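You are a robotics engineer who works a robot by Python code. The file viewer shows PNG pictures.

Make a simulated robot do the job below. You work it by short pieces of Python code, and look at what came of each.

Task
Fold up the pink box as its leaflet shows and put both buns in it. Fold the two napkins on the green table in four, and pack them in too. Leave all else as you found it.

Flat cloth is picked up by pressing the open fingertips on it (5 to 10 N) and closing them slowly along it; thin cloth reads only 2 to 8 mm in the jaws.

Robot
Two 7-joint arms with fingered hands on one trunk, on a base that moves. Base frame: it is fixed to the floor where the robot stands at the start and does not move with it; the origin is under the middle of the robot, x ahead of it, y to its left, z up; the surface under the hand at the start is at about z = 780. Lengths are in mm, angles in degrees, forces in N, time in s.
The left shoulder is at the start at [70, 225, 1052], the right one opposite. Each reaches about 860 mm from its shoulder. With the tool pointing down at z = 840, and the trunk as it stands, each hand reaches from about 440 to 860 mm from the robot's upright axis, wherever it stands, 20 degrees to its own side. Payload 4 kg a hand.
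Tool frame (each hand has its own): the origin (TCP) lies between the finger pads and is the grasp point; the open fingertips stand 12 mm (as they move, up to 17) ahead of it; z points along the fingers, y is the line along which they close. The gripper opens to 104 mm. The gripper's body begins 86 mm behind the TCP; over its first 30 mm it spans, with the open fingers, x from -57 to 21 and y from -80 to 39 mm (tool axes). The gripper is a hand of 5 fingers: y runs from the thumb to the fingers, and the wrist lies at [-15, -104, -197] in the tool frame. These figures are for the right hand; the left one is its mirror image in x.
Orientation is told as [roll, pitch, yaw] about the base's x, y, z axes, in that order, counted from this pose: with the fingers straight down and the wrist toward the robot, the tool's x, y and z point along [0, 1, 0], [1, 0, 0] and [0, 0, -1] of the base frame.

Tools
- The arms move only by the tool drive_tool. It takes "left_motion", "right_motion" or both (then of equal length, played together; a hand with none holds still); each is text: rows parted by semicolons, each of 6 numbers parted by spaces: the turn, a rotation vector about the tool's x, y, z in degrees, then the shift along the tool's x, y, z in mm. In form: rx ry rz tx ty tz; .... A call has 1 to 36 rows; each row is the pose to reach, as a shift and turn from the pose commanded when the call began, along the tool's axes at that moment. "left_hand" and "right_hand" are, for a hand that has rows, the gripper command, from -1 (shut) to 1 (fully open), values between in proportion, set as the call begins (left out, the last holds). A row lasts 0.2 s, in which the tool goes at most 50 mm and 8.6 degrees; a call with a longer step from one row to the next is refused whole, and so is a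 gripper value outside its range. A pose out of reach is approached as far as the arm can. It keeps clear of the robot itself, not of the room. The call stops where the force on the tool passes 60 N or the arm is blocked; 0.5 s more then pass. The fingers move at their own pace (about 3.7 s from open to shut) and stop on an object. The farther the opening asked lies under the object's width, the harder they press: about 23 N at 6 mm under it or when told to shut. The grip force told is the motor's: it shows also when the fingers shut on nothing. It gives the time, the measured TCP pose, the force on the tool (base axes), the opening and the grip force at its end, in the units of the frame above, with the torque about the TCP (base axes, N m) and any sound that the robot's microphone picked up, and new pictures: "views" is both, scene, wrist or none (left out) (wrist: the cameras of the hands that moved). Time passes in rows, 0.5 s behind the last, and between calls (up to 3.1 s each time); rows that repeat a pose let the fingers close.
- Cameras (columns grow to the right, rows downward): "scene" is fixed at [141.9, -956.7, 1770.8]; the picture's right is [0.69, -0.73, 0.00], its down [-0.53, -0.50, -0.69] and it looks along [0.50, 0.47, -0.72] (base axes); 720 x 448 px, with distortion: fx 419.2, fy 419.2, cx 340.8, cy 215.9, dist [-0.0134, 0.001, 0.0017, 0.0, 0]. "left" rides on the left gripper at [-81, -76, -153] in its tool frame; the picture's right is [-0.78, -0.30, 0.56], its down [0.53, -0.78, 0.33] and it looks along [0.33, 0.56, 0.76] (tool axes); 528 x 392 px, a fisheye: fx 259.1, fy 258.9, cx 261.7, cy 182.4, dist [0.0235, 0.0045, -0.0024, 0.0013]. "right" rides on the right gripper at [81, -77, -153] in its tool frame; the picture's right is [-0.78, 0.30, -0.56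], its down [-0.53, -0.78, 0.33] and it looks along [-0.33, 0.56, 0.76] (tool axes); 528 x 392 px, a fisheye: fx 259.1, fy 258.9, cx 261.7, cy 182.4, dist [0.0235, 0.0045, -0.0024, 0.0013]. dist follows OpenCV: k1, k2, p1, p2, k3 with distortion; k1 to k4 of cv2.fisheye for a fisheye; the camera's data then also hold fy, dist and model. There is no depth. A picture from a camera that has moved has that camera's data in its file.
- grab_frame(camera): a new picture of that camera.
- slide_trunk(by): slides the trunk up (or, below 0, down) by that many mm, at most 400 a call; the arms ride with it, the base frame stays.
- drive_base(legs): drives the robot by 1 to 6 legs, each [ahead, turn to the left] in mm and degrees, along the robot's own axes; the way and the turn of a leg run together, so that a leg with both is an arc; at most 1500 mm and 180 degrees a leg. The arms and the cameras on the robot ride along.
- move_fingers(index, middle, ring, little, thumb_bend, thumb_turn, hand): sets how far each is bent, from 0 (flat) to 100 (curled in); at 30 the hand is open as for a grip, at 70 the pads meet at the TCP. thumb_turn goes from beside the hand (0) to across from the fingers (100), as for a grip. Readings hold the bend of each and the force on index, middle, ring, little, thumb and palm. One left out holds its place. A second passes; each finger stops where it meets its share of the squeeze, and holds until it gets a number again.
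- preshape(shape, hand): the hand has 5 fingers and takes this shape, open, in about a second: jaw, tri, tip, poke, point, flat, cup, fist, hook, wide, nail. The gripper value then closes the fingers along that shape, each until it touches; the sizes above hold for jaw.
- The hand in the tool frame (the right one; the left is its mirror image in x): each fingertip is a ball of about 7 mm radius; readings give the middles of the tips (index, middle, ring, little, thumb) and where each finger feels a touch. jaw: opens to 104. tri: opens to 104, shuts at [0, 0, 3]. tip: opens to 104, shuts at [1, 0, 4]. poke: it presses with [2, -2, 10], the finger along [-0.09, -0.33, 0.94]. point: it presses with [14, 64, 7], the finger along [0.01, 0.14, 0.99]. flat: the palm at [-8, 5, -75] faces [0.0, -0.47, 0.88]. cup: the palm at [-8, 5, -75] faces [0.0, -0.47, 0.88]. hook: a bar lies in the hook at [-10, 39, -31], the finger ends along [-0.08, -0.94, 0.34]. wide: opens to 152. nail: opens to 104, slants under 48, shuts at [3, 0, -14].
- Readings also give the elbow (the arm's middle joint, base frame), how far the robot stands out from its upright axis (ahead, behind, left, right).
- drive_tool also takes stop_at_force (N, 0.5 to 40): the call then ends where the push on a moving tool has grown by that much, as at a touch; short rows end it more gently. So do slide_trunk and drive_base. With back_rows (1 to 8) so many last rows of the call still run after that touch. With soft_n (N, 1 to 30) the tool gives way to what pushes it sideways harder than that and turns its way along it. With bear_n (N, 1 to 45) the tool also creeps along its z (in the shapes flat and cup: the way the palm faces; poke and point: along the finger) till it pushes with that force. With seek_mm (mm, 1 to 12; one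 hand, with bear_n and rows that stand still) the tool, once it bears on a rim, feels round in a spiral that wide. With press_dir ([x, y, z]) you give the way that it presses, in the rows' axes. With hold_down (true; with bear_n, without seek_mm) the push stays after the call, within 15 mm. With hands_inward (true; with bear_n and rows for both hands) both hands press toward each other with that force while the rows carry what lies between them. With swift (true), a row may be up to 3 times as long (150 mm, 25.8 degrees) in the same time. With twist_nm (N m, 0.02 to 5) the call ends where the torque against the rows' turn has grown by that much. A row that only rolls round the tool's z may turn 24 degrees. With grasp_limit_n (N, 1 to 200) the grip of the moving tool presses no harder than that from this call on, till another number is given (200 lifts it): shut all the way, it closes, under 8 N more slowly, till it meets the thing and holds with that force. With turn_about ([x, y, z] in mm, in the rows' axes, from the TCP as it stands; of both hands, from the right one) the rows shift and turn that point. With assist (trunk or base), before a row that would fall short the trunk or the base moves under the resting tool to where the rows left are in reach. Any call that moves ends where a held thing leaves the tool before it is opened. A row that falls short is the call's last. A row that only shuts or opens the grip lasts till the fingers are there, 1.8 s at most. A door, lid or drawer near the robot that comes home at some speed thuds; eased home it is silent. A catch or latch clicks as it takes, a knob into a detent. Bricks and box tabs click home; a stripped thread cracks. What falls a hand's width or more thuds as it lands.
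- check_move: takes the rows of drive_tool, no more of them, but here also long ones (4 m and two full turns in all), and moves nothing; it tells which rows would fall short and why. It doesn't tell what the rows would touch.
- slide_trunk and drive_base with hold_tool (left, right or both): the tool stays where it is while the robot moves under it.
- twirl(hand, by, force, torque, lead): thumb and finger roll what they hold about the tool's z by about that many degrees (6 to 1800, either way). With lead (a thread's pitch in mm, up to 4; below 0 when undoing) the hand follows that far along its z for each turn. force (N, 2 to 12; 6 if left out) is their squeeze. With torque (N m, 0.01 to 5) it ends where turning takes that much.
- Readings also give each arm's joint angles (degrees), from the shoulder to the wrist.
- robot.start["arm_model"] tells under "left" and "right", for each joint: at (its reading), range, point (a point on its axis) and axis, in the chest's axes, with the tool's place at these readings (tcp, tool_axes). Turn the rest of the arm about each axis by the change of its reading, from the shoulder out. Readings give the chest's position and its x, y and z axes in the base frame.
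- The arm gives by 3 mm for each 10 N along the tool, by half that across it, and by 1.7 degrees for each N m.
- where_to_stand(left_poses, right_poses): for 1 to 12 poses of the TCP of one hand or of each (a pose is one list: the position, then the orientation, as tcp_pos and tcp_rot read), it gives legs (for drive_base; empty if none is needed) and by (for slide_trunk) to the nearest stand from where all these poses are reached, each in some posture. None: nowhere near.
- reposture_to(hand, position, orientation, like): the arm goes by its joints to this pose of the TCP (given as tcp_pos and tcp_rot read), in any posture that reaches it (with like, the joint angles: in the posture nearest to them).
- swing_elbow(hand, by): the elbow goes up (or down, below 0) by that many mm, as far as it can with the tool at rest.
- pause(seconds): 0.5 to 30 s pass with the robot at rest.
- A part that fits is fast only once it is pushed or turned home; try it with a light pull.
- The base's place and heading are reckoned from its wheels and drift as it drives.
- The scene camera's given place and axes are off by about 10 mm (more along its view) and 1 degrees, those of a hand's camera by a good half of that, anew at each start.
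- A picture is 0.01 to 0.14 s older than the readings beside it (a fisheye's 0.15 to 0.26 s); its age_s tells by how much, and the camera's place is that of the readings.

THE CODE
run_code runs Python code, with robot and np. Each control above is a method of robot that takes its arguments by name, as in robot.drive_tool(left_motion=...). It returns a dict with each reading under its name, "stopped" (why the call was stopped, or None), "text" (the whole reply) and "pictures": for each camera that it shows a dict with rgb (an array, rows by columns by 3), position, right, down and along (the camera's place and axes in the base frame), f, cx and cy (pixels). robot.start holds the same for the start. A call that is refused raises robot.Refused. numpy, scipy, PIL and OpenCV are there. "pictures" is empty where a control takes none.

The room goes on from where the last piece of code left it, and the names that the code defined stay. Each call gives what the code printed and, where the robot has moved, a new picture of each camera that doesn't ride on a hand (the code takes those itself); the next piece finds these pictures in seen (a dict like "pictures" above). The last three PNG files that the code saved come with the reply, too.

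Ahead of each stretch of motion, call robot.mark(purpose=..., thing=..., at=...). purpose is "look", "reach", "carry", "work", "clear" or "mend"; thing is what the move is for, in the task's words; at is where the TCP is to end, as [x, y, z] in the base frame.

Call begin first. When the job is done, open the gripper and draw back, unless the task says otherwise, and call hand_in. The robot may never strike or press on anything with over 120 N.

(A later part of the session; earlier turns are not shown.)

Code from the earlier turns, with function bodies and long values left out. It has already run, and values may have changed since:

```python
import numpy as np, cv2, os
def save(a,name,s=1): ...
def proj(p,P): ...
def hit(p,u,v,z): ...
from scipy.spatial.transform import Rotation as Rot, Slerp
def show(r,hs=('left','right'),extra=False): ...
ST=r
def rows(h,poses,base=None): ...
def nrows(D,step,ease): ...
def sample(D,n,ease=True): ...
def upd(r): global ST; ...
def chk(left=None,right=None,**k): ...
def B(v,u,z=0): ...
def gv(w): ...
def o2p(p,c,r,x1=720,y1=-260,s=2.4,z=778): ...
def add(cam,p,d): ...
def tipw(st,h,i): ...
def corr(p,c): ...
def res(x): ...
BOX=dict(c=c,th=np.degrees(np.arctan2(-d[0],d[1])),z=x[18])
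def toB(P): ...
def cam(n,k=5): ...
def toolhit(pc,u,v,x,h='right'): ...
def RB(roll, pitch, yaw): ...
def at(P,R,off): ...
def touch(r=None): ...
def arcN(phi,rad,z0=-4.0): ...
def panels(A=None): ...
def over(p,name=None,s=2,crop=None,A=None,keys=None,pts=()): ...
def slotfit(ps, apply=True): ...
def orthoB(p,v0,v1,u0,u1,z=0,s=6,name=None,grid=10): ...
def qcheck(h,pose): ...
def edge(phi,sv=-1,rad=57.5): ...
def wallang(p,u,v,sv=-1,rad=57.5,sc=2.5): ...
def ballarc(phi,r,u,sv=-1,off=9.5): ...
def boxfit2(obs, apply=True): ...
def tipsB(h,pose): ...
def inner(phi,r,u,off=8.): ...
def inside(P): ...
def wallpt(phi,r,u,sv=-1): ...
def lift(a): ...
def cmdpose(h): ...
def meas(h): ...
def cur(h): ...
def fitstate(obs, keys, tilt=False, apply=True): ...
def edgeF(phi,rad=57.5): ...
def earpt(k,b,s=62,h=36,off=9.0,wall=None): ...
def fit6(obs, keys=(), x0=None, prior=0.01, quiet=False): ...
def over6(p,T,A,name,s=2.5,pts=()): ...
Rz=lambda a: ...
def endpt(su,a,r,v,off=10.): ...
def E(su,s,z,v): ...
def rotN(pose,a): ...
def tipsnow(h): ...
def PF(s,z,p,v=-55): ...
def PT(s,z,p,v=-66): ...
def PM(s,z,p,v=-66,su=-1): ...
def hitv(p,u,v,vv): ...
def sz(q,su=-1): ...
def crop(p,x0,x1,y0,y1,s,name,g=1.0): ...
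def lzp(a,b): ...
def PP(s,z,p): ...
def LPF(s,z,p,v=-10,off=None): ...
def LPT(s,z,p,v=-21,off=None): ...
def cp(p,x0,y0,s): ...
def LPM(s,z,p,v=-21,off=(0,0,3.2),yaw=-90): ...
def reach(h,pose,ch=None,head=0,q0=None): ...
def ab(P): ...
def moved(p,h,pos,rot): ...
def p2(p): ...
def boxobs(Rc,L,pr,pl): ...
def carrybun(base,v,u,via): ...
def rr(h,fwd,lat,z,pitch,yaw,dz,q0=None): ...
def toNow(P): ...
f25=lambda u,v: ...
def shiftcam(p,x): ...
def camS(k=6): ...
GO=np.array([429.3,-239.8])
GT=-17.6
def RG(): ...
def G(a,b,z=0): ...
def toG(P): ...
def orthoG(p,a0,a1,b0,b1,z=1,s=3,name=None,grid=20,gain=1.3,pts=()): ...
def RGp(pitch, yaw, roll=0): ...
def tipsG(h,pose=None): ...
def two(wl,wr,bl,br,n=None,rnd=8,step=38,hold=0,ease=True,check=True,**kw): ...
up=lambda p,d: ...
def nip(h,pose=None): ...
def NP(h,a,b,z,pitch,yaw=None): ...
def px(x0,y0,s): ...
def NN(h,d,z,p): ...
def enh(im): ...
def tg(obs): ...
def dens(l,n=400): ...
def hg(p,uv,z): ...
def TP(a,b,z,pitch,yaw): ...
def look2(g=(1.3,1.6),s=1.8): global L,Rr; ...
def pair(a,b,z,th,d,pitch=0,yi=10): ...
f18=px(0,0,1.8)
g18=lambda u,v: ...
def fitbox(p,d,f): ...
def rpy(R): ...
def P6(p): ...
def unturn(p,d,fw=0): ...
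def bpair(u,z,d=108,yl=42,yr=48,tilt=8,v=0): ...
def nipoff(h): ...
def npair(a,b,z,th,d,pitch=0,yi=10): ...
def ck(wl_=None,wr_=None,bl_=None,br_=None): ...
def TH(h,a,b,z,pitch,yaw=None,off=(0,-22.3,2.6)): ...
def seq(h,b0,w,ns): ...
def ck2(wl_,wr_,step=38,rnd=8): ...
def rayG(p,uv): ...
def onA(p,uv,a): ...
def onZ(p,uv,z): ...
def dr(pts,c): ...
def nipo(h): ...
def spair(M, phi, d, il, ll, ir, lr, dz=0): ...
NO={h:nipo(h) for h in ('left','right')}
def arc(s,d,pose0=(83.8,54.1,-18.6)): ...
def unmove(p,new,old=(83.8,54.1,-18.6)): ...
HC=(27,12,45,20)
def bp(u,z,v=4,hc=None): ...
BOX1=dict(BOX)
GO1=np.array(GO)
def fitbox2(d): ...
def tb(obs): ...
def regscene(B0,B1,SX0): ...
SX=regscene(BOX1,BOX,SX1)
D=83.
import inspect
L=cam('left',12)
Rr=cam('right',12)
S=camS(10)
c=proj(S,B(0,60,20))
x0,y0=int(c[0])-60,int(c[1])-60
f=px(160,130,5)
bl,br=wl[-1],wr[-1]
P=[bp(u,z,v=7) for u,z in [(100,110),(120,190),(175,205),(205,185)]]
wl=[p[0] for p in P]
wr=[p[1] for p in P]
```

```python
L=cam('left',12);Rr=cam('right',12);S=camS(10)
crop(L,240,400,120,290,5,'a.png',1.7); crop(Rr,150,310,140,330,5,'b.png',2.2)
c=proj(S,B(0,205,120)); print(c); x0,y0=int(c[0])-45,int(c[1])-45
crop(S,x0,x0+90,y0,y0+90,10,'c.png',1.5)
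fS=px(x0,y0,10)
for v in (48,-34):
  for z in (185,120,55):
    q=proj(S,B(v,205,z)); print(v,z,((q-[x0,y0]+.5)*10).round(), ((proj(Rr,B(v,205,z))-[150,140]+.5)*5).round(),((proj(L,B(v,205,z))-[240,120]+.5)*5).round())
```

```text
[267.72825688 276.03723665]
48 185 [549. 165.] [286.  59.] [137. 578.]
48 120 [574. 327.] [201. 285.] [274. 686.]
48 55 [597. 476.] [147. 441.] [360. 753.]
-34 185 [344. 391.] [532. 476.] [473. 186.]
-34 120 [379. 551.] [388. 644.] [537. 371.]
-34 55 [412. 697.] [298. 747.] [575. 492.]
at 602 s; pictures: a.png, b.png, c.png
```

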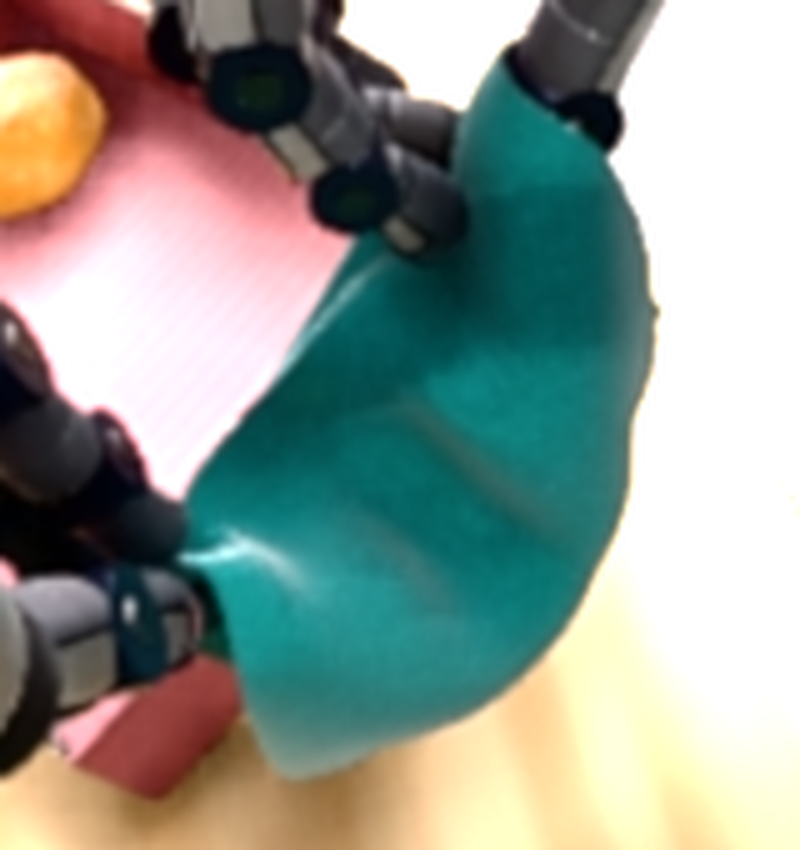

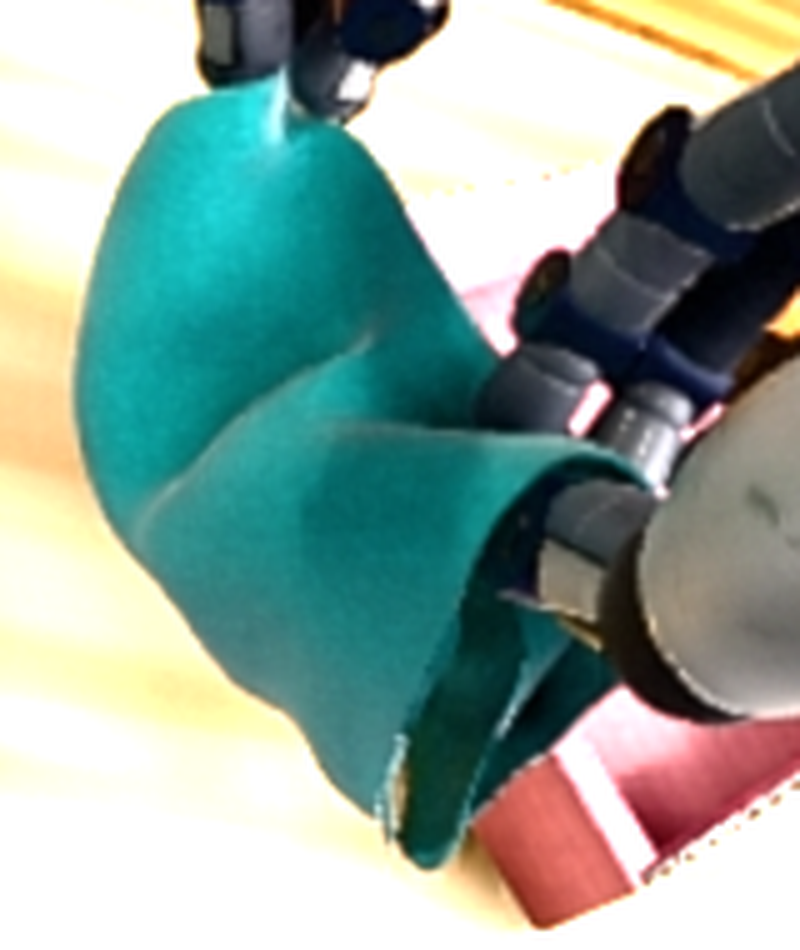

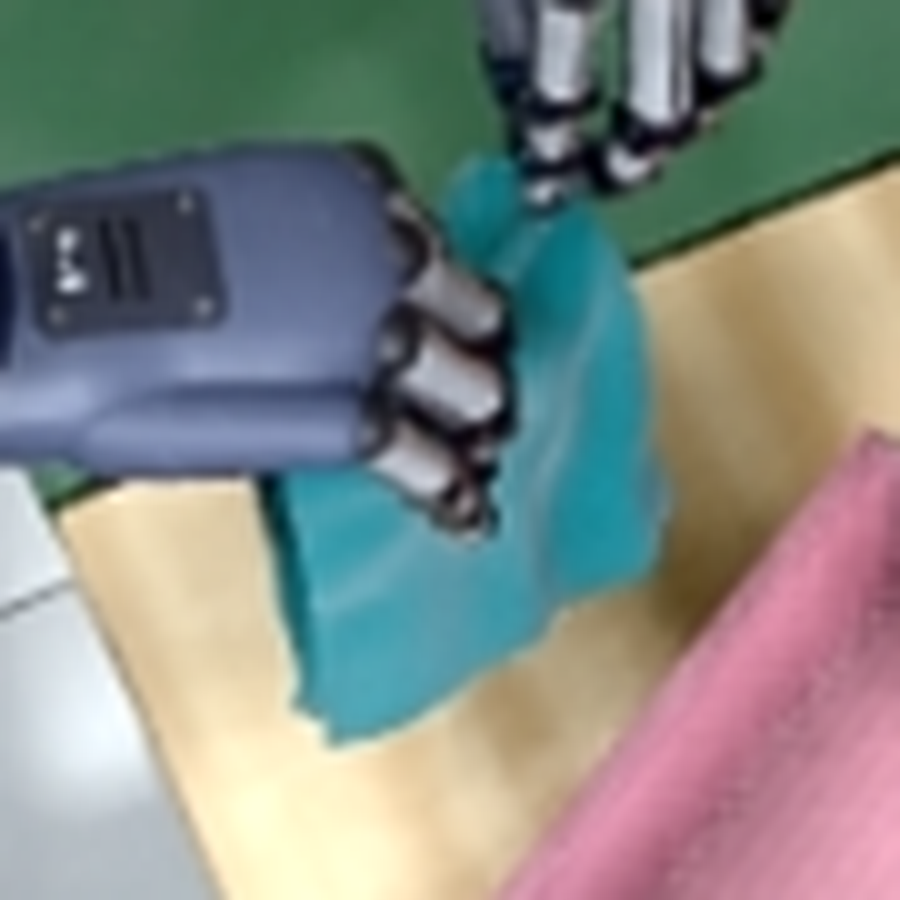

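```python
bl,br=wl[-1],wr[-1]
P=[bp(u,z,v=7) for u,z in [(192,145),(150,112),(105,88),(65,68),(38,52)]]
wl=[p[0] for p in P]; wr=[p[1] for p in P]
robot.mark(purpose='carry',thing='teal napkin',at=[float(x) for x in wl[-1][0]])
r=two(wl,wr,bl,br,rnd=25,step=18)
look2()
```

```text
t 605.5 stopped: None
  left [550.5, -554.2, 839.1] [-10.9, -5.2, -103.9] F [-1.6, -1.9, -0.5] w 0.0 gf 15.6 ff [0.0, 0.1, 0.0, 0.0, 0.0, 0.0]
    tips [[-4.1, 4.3, 4.6], [10.9, 2.6, 4.6], [27.4, -0.4, 1.2], [42.2, 1.6, -12.1], [0.9, -8.9, 4.4]] bend [69.0, 71.0, 72.0, 72.0, 70.0, 100.0] q [66.7, 30.5, -73.4, 59.5, 94.3, -45.3, -19.7] elb [622.0, -141.0, 1061.0]
  right [475.0, -573.2, 836.1] [14.4, -13.9, -34.1] F [2.6, 1.9, -1.2] w 0.0 gf 0.1 ff [0.0, 0.0, 0.1, 0.0, 0.1, 0.0]
    tips [[5.7, 3.7, -0.6], [-9.8, 1.7, -2.2], [-28.2, 11.0, 0.9], [-45.6, 20.8, -9.6], [0.2, -8.9, 3.0]] bend [72.0, 73.0, 68.0, 59.0, 69.0, 100.0] q [51.6, 9.5, -53.5, 65.5, 48.7, -43.0, 11.7] elb [40.0, -406.0, 978.0]
  > left joints allow a turn about the tool's z of: [30.0, -130.0]
  > right joints allow a turn about the tool's z of: [90.0, -50.0]
at 605 s; pictures: scene, lr.png
```

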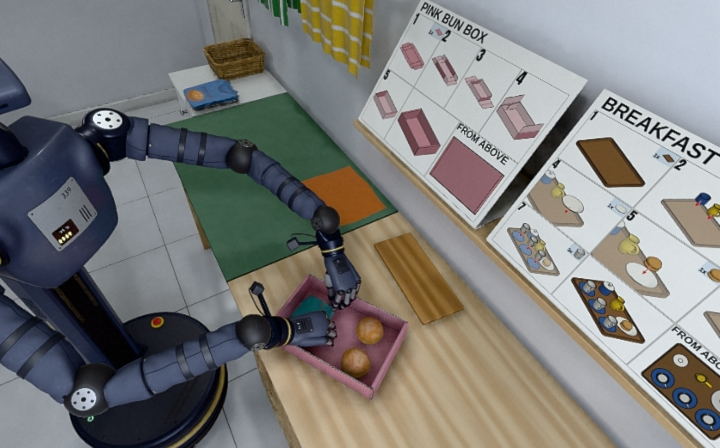

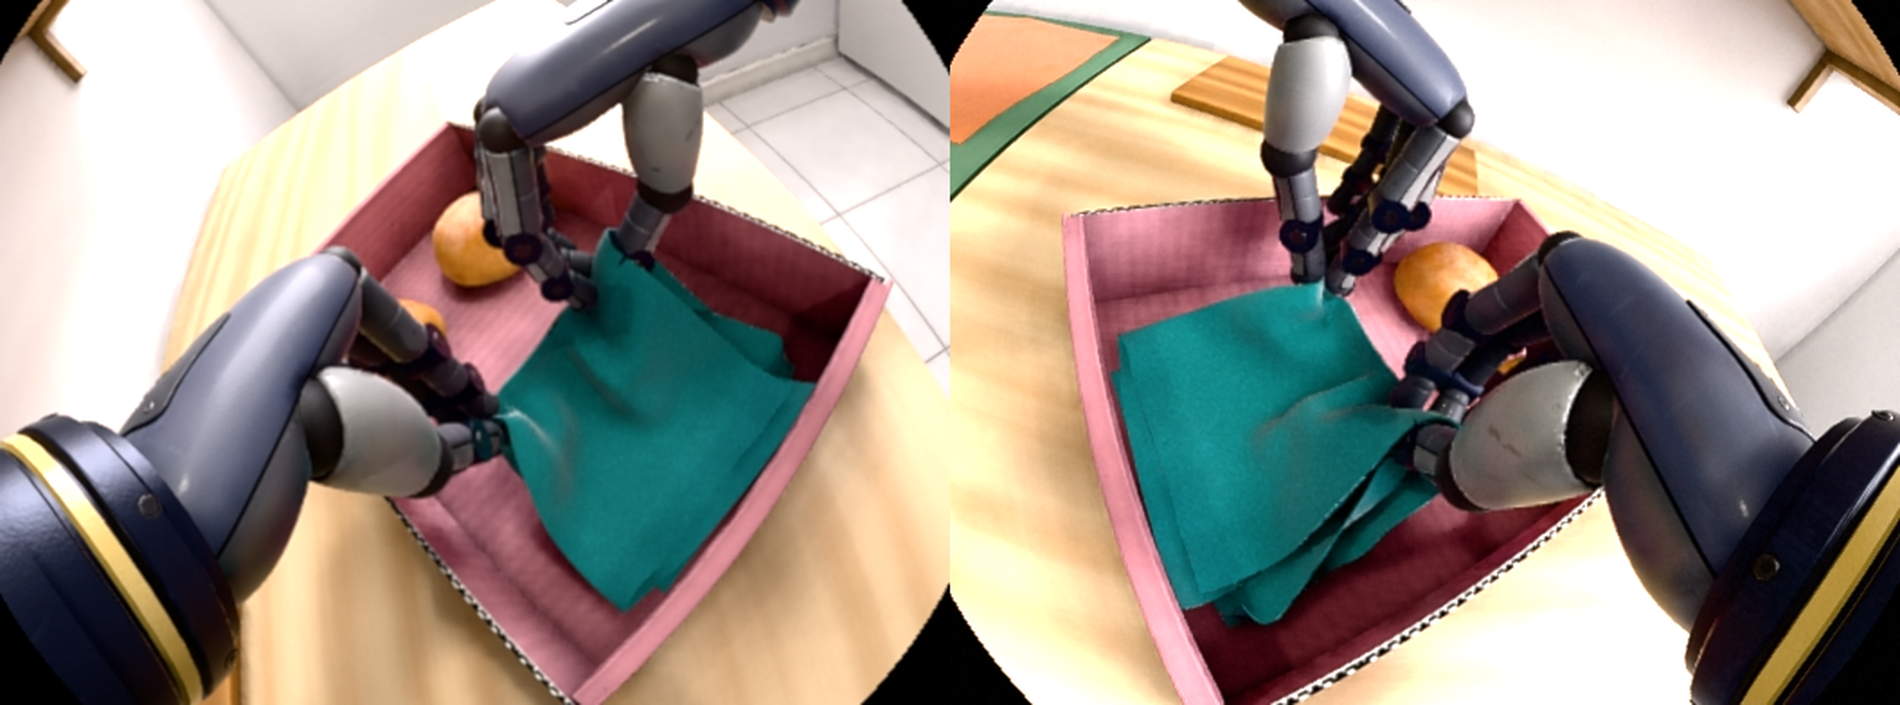

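```python
def handpts(h,pose):
    s=1 if h=='right' else -1
    pts={f'tip{i}':np.array(t) for i,t in enumerate(ST[h+'_fingertips'])}
    for i,x in enumerate([8,-11,-29,-47]):
        pts[f'dip{i}']=np.array([s*x,22 if i<3 else 34,-14 if i<3 else -26]); pts[f'pip{i}']=np.array([s*x,36 if i<3 else 42,-38 if i<3 else -46])
    pts['thip']=np.array([0,-26,-16]); pts['thmp']=np.array([0,-42,-45])
    return {k:toB(pose[0]+pose[1]@p).round() for k,p in pts.items()}
p=bp(10,26,v=7)
for h,q in zip(('left','right'),p): print(h,{k:list(v) for k,v in handpts(h,q).items()})
for uv in [(1120,335),(1115,375),(1200,592),(1185,610),(1270,622),(1225,622)]: print(toB(hit(Rr,*g18(*uv),BOX['z']+8)).round())
for uv in [(625,610),(660,588),(815,382),(782,337)]: print(toB(hit(L,*f18(*uv),BOX['z']+8)).round())
crop(L,250,470,110,350,4,'a.png',1.9); crop(Rr,70,300,140,360,4,'b.png',2.4)
```

```text
left {'tip0': [np.float64(40.0), np.float64(6.0), np.float64(28.0)], 'tip1': [np.float64(54.0), np.float64(1.0), np.float64(25.0)], 'tip2': [np.float64(70.0), np.float64(-4.0), np.float64(25.0)], 'tip3': [np.float64(85.0), np.float64(-13.0), np.float64(35.0)], 'tip4': [np.float64(51.0), np.float64(16.0), np.float64(26.0)], 'dip0': [np.float64(33.0), np.float64(-8.0), np.float64(48.0)], 'pip0': [np.float64(32.0), np.float64(-20.0), np.float64(73.0)], 'dip1': [np.float64(49.0), np.float64(-17.0), np.float64(45.0)], 'pip1': [np.float64(48.0), np.float64(-29.0), np.float64(70.0)], 'dip2': [np.float64(65.0), np.float64(-25.0), np.float64(41.0)], 'pip2': [np.float64(64.0), np.float64(-37.0), np.float64(66.0)], 'dip3': [np.float64(78.0), np.float64(-44.0), np.float64(51.0)], 'pip3': [np.float64(79.0), np.float64(-51.0), np.float64(71.0)], 'thip': [np.float64(62.0), np.float64(31.0), np.float64(44.0)], 'thmp':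 [np.float64(75.0), np.float64(45.0), np.float64(71.0)]}
right {'tip0': [np.float64(-25.0), np.float64(9.0), np.float64(31.0)], 'tip1': [np.float64(-38.0), np.float64(-1.0), np.float64(28.0)], 'tip2': [np.float64(-43.0), np.float64(-21.0), np.float64(23.0)], 'tip3': [np.float64(-51.0), np.float64(-40.0), np.float64(31.0)], 'tip4': [np.float64(-36.0), np.float64(14.0), np.float64(23.0)], 'dip0': [np.float64(-16.0), np.float64(-3.0), np.float64(48.0)], 'pip0': [np.float64(-15.0), np.float64(-13.0), np.float64(74.0)], 'dip1': [np.float64(-29.0), np.float64(-16.0), np.float64(44.0)], 'pip1': [np.float64(-28.0), np.float64(-26.0), np.float64(70.0)], 'dip2': [np.float64(-41.0), np.float64(-29.0), np.float64(39.0)], 'pip2': [np.float64(-40.0), np.float64(-39.0), np.float64(65.0)], 'dip3': [np.float64(-49.0), np.float64(-50.0), np.float64(49.0)], 'pip3': [np.float64(-50.0), np.float64(-56.0), np.float64(70.0)], 'thip': [np.float64(-54.0), np.float64(26.0), np.float64(37.0)], 'thmp': [np.float64(-75.0), np.float64(37.0), np.float64(60.0)]}
[ 66. 129.   8.]
[ 45. 135.   8.]
[-56. 131.   8.]
[-60. 139.   8.]
[-76. 111.   8.]
[-69. 127.   8.]
[ 68. 129.   8.]
[ 51. 134.   8.]
[-64. 138.   8.]
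[-76. 113.   8.]
at 605 s; pictures: a.png, b.png
```

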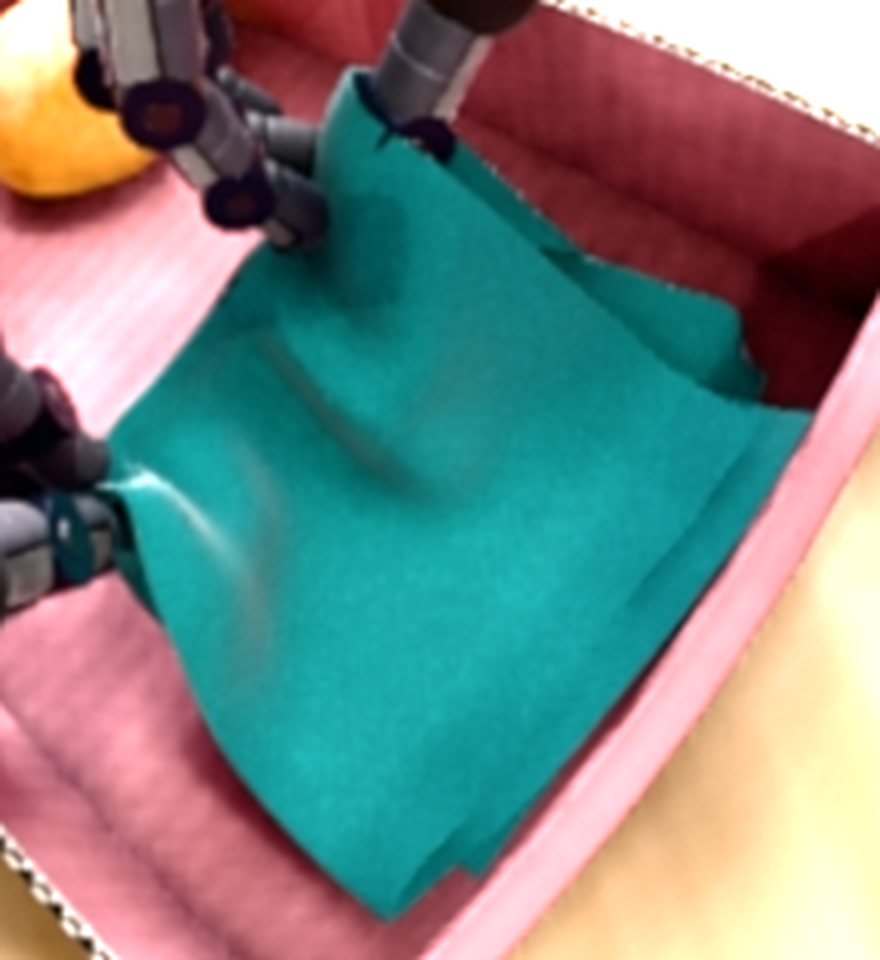

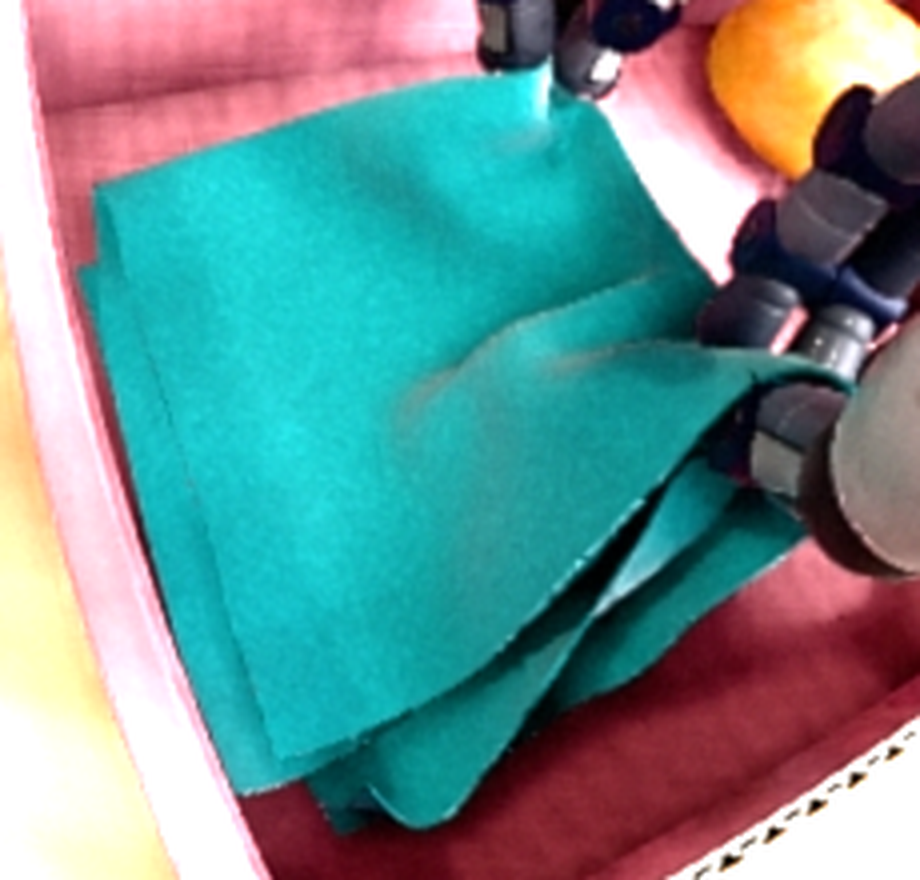

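```python
bl,br=wl[-1],wr[-1]
P=[spair(B(v,u,z),BOX['th']-90,d,*HC) for v,u,z,d in [(6,27,40,86),(5,18,25,90)]]
wl=[p[0] for p in P]; wr=[p[1] for p in P]
robot.mark(purpose='carry',thing='teal napkin',at=[float(x) for x in wl[-1][0]])
r=two(wl,wr,bl,br,rnd=10,step=10)
look2()
```

```text
t 606.9 stopped: None
  left [555.9, -573.7, 812.6] [-10.7, -5.3, -103.9] F [-2.6, -1.2, 1.9] w 0.0 gf 6.9 ff [0.1, 0.0, 0.0, 0.8, 0.1, 0.0]
    tips [[-7.3, 3.5, 4.6], [12.6, -0.2, 4.4], [27.4, -0.4, 1.2], [42.4, 2.0, -12.2], [-0.1, -8.8, 4.3]] bend [68.0, 71.0, 72.0, 72.0, 70.0, 100.0] q [65.3, 24.1, -71.0, 47.5, 96.9, -45.5, -28.6] elb [596.0, -165.0, 1050.0]
  right [474.3, -594.1, 809.1] [14.4, -13.9, -34.1] F [1.8, -1.0, -0.4] w 0.0 gf 0.2 ff [0.1, 0.0, 0.0, 0.1, 0.0, 0.1]
    tips [[5.7, 3.7, -0.6], [-9.8, 1.7, -2.2], [-28.2, 11.0, 0.9], [-45.6, 20.8, -9.6], [0.2, -8.9, 3.0]] bend [72.0, 73.0, 68.0, 59.0, 69.0, 100.0] q [52.2, 7.4, -53.2, 56.2, 54.4, -38.4, 3.0] elb [52.0, -404.0, 980.0]
  > left joints allow a turn about the tool's z of: [20.0, -110.0]
  > right joints allow a turn about the tool's z of: [90.0, -40.0]
at 610 s; pictures: scene, lr.png
```

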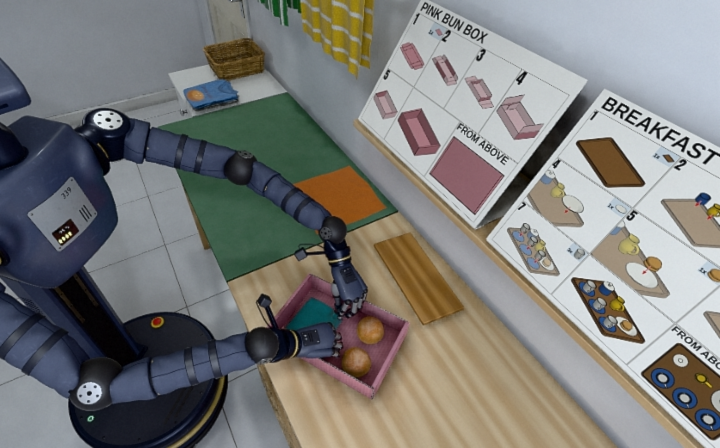

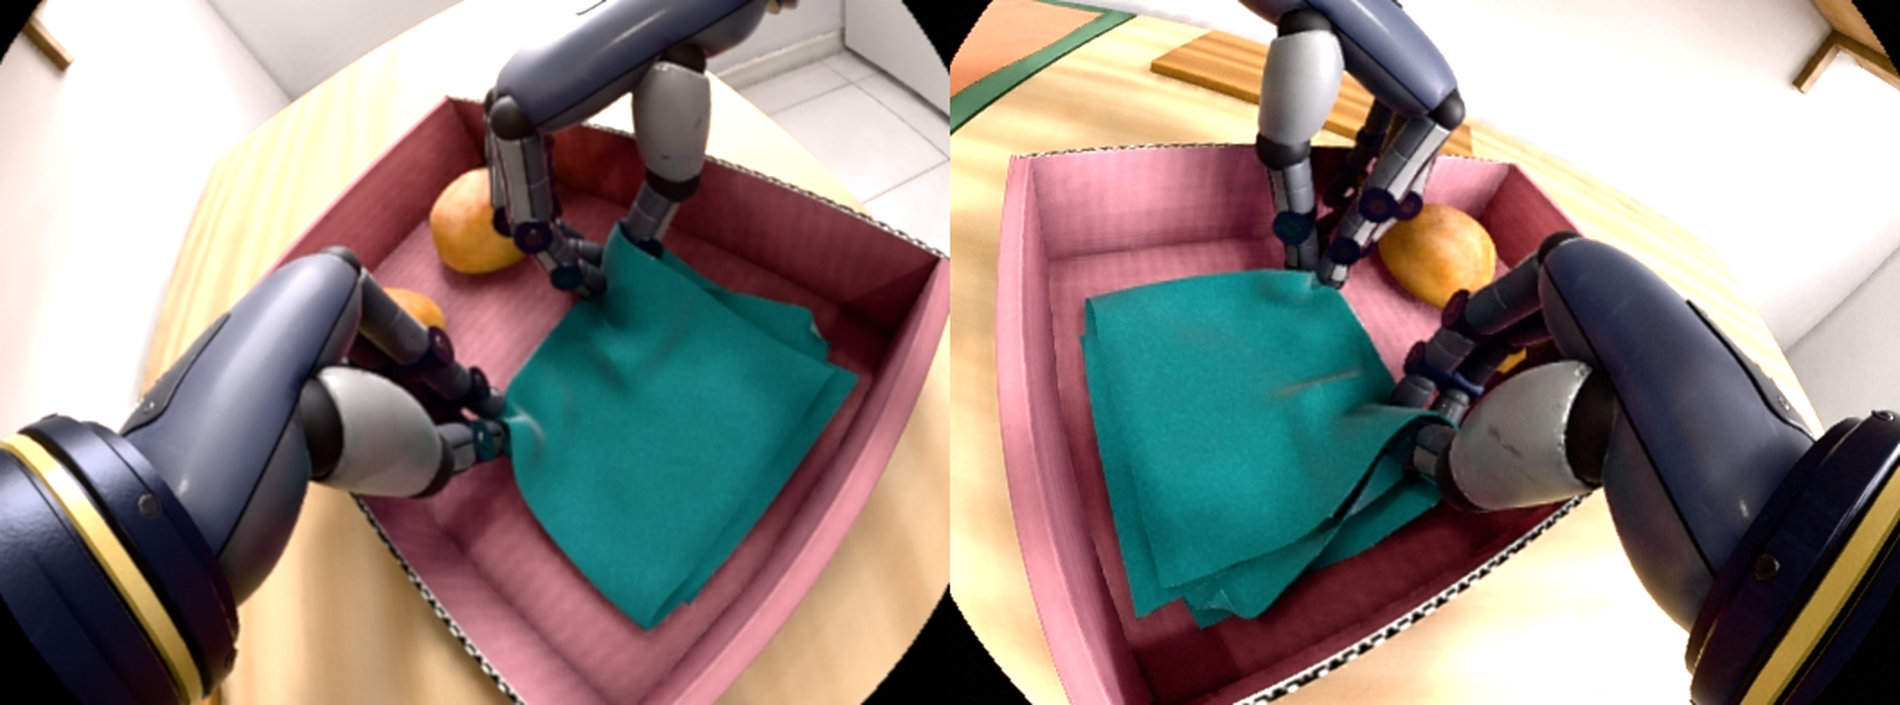

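```python
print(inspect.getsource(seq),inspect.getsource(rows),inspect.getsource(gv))
bl,br=wl[-1],wr[-1]
def dB(p,dv,du,dz): return (p[0]+B(dv,du,dz)-B(0,0,0),p[1])
a=[dB(bl,*d) for d in [(0,0,0),(0,1,1),(0,1,2),(0,2,5),(0,2,10),(0,3,16),(0,4,23),(0,5,32),(0,6,44),(0,8,58),(0,10,72),(0,12,82)]]
b=[dB(br,*d) for d in [(0,0,0),(0,1,0),(-1,2,1),(-4,3,4),(-8,5,8),(-12,7,13),(-17,9,19),(-23,11,27),(-29,13,38),(-33,14,53),(-35,15,70),(-35,15,82)]]
m=dict(left_motion=rows('left',a,base=bl),right_motion=rows('right',b,base=br))
print(robot.check_move(**m)['text'][:200])
robot.mark(purpose='clear',thing='teal napkin',at=[float(x) for x in a[-1][0]])
r=upd(robot.drive_tool(**m,left_hand=gv(16),right_hand=gv(14))); show(r,extra=True)
wl,wr=a,b
look2()
```

```text
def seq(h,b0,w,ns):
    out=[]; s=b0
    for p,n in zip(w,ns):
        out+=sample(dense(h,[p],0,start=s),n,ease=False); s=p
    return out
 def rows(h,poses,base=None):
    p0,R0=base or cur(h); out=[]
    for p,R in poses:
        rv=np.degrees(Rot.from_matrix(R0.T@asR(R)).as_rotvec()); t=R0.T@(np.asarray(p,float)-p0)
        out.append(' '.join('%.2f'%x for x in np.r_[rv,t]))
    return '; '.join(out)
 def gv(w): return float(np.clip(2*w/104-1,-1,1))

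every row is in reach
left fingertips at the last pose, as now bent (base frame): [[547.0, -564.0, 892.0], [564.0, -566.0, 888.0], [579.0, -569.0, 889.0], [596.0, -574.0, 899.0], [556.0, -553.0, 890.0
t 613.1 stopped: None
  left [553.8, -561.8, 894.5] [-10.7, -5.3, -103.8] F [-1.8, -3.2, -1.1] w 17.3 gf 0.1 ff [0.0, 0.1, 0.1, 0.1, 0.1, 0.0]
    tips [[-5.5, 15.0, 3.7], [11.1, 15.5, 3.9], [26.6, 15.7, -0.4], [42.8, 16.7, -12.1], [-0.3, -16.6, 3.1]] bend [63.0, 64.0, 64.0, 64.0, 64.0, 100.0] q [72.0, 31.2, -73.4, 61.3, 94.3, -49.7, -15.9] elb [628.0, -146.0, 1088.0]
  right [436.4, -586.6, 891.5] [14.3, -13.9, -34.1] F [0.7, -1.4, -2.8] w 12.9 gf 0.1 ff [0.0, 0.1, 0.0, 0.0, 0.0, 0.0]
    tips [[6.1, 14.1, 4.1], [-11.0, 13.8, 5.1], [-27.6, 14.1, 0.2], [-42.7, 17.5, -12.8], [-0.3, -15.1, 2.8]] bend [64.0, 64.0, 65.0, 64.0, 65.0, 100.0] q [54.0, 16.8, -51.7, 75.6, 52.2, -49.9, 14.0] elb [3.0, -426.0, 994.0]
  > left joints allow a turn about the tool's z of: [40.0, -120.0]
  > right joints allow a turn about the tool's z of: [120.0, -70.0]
at 613 s; pictures: scene, lr.png
```

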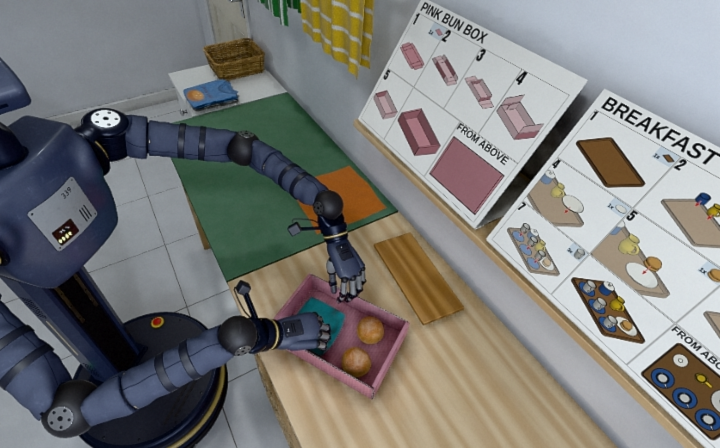

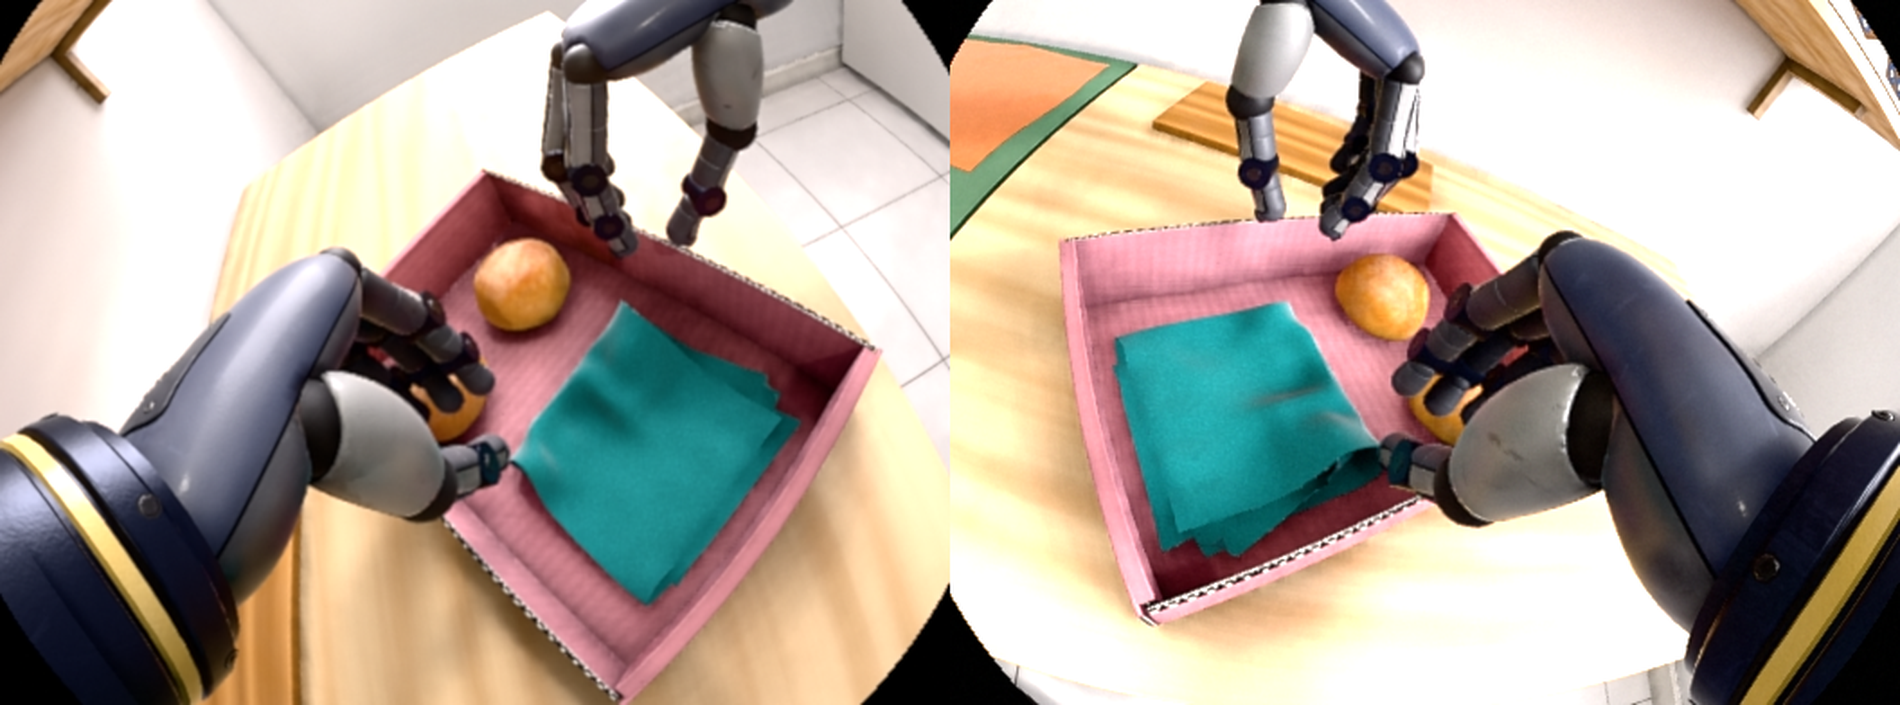

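```python
L=cam('left',10);Rr=cam('right',10);S=camS(10)
def orthoB(p,z=6,s=4,v0=-110,v1=110,u0=-40,u1=160):
    vv,uu=np.meshgrid(np.arange(v1,v0,-1/s),np.arange(u0,u1,1/s))
    o=B(0,0,z);ev=B(1,0,z)-o;eu=B(0,1,z)-o
    P=o+vv[...,None]*ev+uu[...,None]*eu
    q=proj(p,P).astype(np.float32)
    return cv2.remap(np.asarray(p['rgb'],np.float32),q[...,0],q[...,1],cv2.INTER_CUBIC)
save(np.clip(np.hstack([orthoB(L)*1.8,orthoB(Rr)*2.2]),0,255),'a.png',1)
print(GO,GT,GO1,BOX,BOX1)
```

```text
[ 429.3 -239.8] -17.6 [ 429.3 -239.8] {'c': array([ 513.4648485 , -599.43129801]), 'th': np.float64(12.715061581891767), 'z': np.float64(782.7130431451862)} {'c': array([ 522.4157144 , -593.37343594]), 'th': np.float64(13.295750857831761), 'z': np.float64(782.7130431451862)}
at 613 s; pictures: a.png
```

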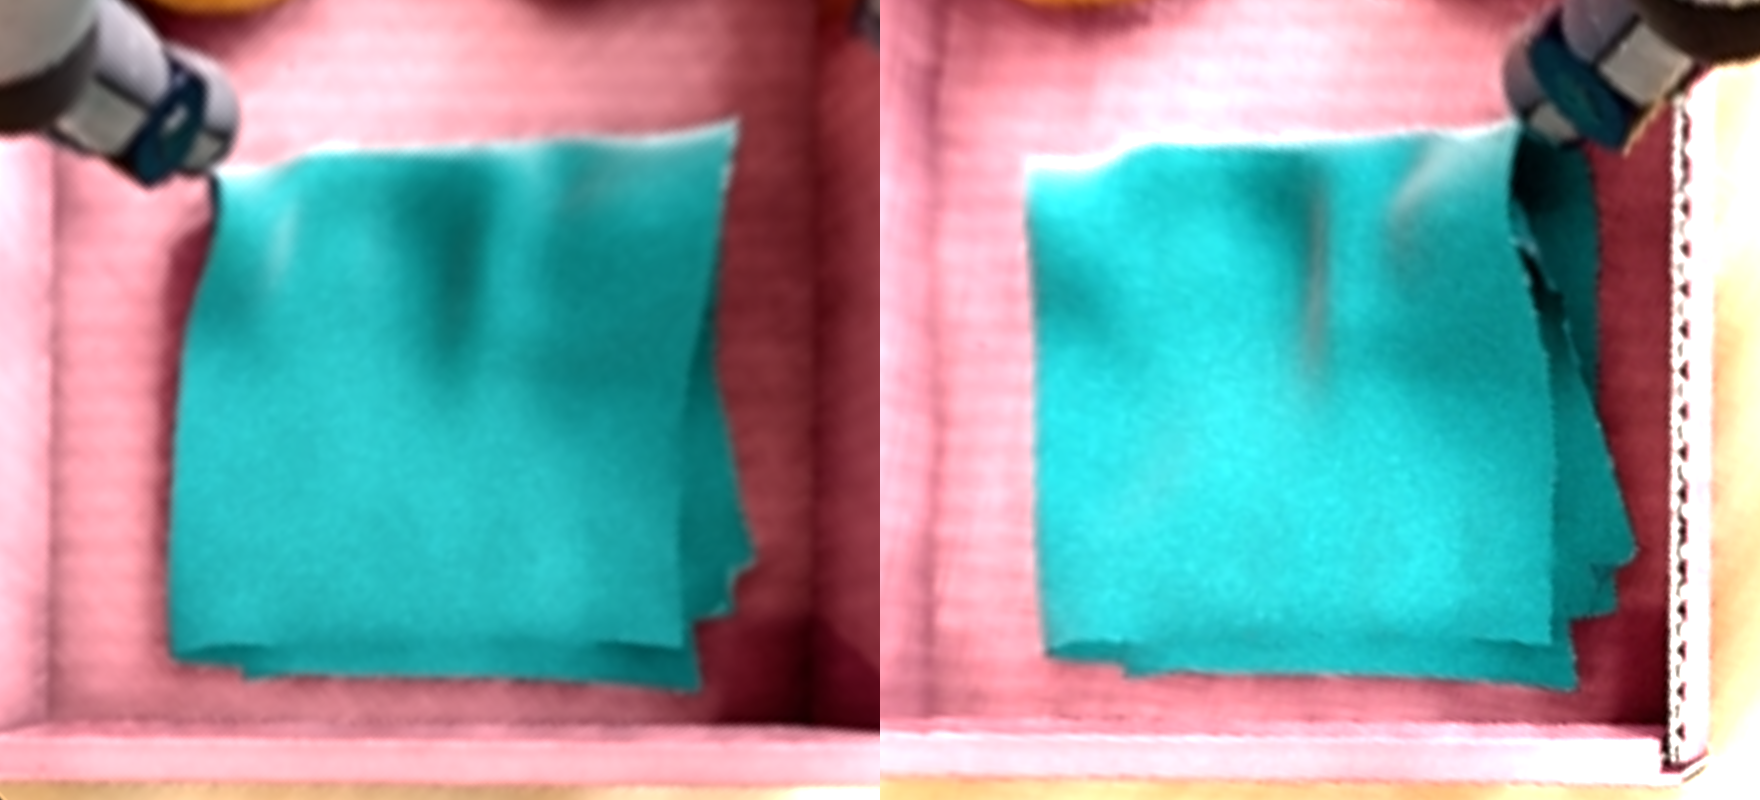

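```python
L=cam('left',20);Rr=cam('right',20)
crop(Rr,100,200,250,325,10,'b.png',3.2); crop(L,380,460,185,260,10,'a.png',2.6)
```

```text
at 613 s; pictures: b.png, a.png
```

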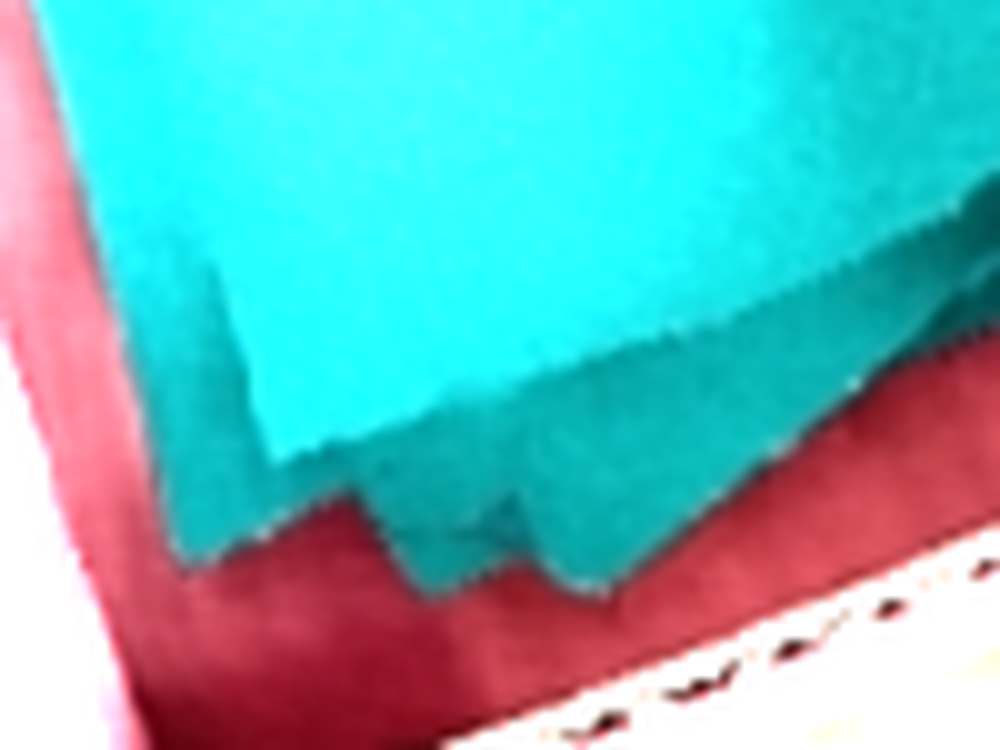

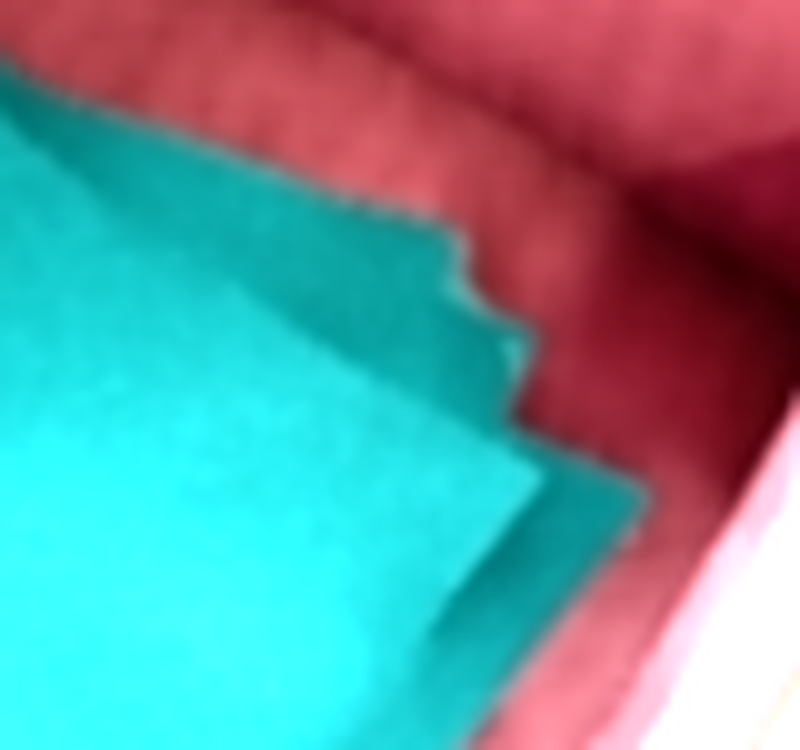

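```python
print(ST['text'][-900:])
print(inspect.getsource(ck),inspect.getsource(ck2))
dth=BOX['th']-BOX1['th']; M2=Rot.from_euler('z',dth,degrees=True).as_matrix()[:2,:2]
GO=M2@(GO1-BOX1['c'])+BOX['c']; GT=-17.6+dth
print(GO,GT,toG([134.9,9.8,0]))
now=(134.9,9.8,-65.0)
p1=arc(0,47,now); p2=arc(56,0,p1); print(p2,toG([p2[0],p2[1],0]))
for a in (444,455):
  P=[pair(a,167,z,0,215) for z in (70,12,170)]
  w1=[unmove(p[0],p2,now) for p in P]; w2=[unmove(p[1],p2,now) for p in P]
  print(a,robot.check_move(left_motion=rows('left',w1),right_motion=rows('right',w2))['text'][:600])
```

```text
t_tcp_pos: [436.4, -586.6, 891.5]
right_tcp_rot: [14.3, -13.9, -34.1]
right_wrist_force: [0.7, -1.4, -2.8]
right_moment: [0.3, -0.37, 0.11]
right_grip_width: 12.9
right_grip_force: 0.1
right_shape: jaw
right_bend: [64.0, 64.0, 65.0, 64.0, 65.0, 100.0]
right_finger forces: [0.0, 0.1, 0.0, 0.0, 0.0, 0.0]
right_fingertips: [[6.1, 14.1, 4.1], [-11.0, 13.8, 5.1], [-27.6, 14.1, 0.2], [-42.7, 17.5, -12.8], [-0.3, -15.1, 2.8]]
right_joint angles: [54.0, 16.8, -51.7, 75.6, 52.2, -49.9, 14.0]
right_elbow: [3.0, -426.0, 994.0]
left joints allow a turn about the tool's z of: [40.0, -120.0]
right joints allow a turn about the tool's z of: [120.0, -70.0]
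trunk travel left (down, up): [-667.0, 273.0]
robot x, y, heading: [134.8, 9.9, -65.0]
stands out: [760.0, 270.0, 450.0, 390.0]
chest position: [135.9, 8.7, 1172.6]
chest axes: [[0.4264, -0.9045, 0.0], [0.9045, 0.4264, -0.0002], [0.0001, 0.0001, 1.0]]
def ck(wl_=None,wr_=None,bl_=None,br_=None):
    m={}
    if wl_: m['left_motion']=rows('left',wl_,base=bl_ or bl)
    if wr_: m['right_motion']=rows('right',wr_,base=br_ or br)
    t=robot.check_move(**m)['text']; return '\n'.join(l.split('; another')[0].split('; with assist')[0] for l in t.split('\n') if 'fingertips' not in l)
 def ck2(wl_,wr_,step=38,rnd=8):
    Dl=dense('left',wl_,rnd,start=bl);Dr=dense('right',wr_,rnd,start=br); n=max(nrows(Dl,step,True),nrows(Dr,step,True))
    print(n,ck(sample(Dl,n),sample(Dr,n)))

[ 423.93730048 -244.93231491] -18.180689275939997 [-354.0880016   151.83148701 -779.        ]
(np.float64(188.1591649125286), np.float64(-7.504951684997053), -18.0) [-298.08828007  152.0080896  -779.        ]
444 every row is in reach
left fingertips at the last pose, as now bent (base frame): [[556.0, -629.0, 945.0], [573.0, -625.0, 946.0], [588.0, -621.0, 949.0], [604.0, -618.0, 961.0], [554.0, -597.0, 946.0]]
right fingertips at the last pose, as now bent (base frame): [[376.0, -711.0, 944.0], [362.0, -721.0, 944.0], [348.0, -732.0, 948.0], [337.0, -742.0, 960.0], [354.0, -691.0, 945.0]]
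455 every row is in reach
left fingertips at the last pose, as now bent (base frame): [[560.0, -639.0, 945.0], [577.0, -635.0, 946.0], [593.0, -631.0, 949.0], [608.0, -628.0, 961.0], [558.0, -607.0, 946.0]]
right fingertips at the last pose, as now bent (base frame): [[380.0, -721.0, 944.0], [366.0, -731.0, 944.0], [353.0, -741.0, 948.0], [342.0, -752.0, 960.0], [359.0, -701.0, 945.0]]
at 613 s; pictures: scene
```

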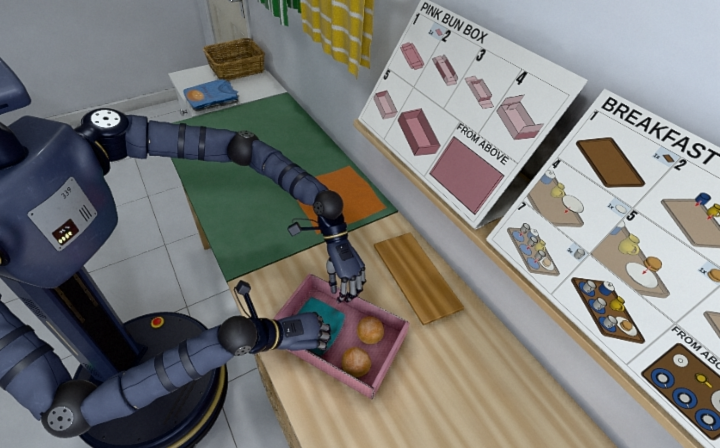

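```python
BOX2=dict(BOX); SX2=SX.copy(); GO2,GT2=GO.copy(),GT
robot.mark(purpose='reach',thing='orange napkin',at=[float(x) for x in G(390,280,115)])
r=upd(robot.drive_base(legs=[[0,47],[48,0]])); show(r); print(r['robot x, y, heading'])
print(toG(meas('left')[0]),toG(meas('right')[0]))
look2((1.1,1.3))
```

```text
t 616.8 stopped: None
  left [889.4, -60.8, 893.3] [-10.8, -5.2, -54.6] F [1.1, -1.7, 0.9] w 17.3 gf 0.0 ff [0.0, 0.0, 0.1, 0.0, 0.0, 0.0]
  right [832.0, -166.0, 890.6] [14.4, -13.8, 15.1] F [1.5, 0.6, -2.9] w 12.9 gf 0.0 ff [0.1, 0.0, 0.0, 0.1, 0.0, 0.0]
[182.8, -3.3, -15.4]
[384.77353496 320.17114303 114.3       ] [363.06304912 202.3133694  111.6       ]
at 617 s; pictures: scene, lr.png
```

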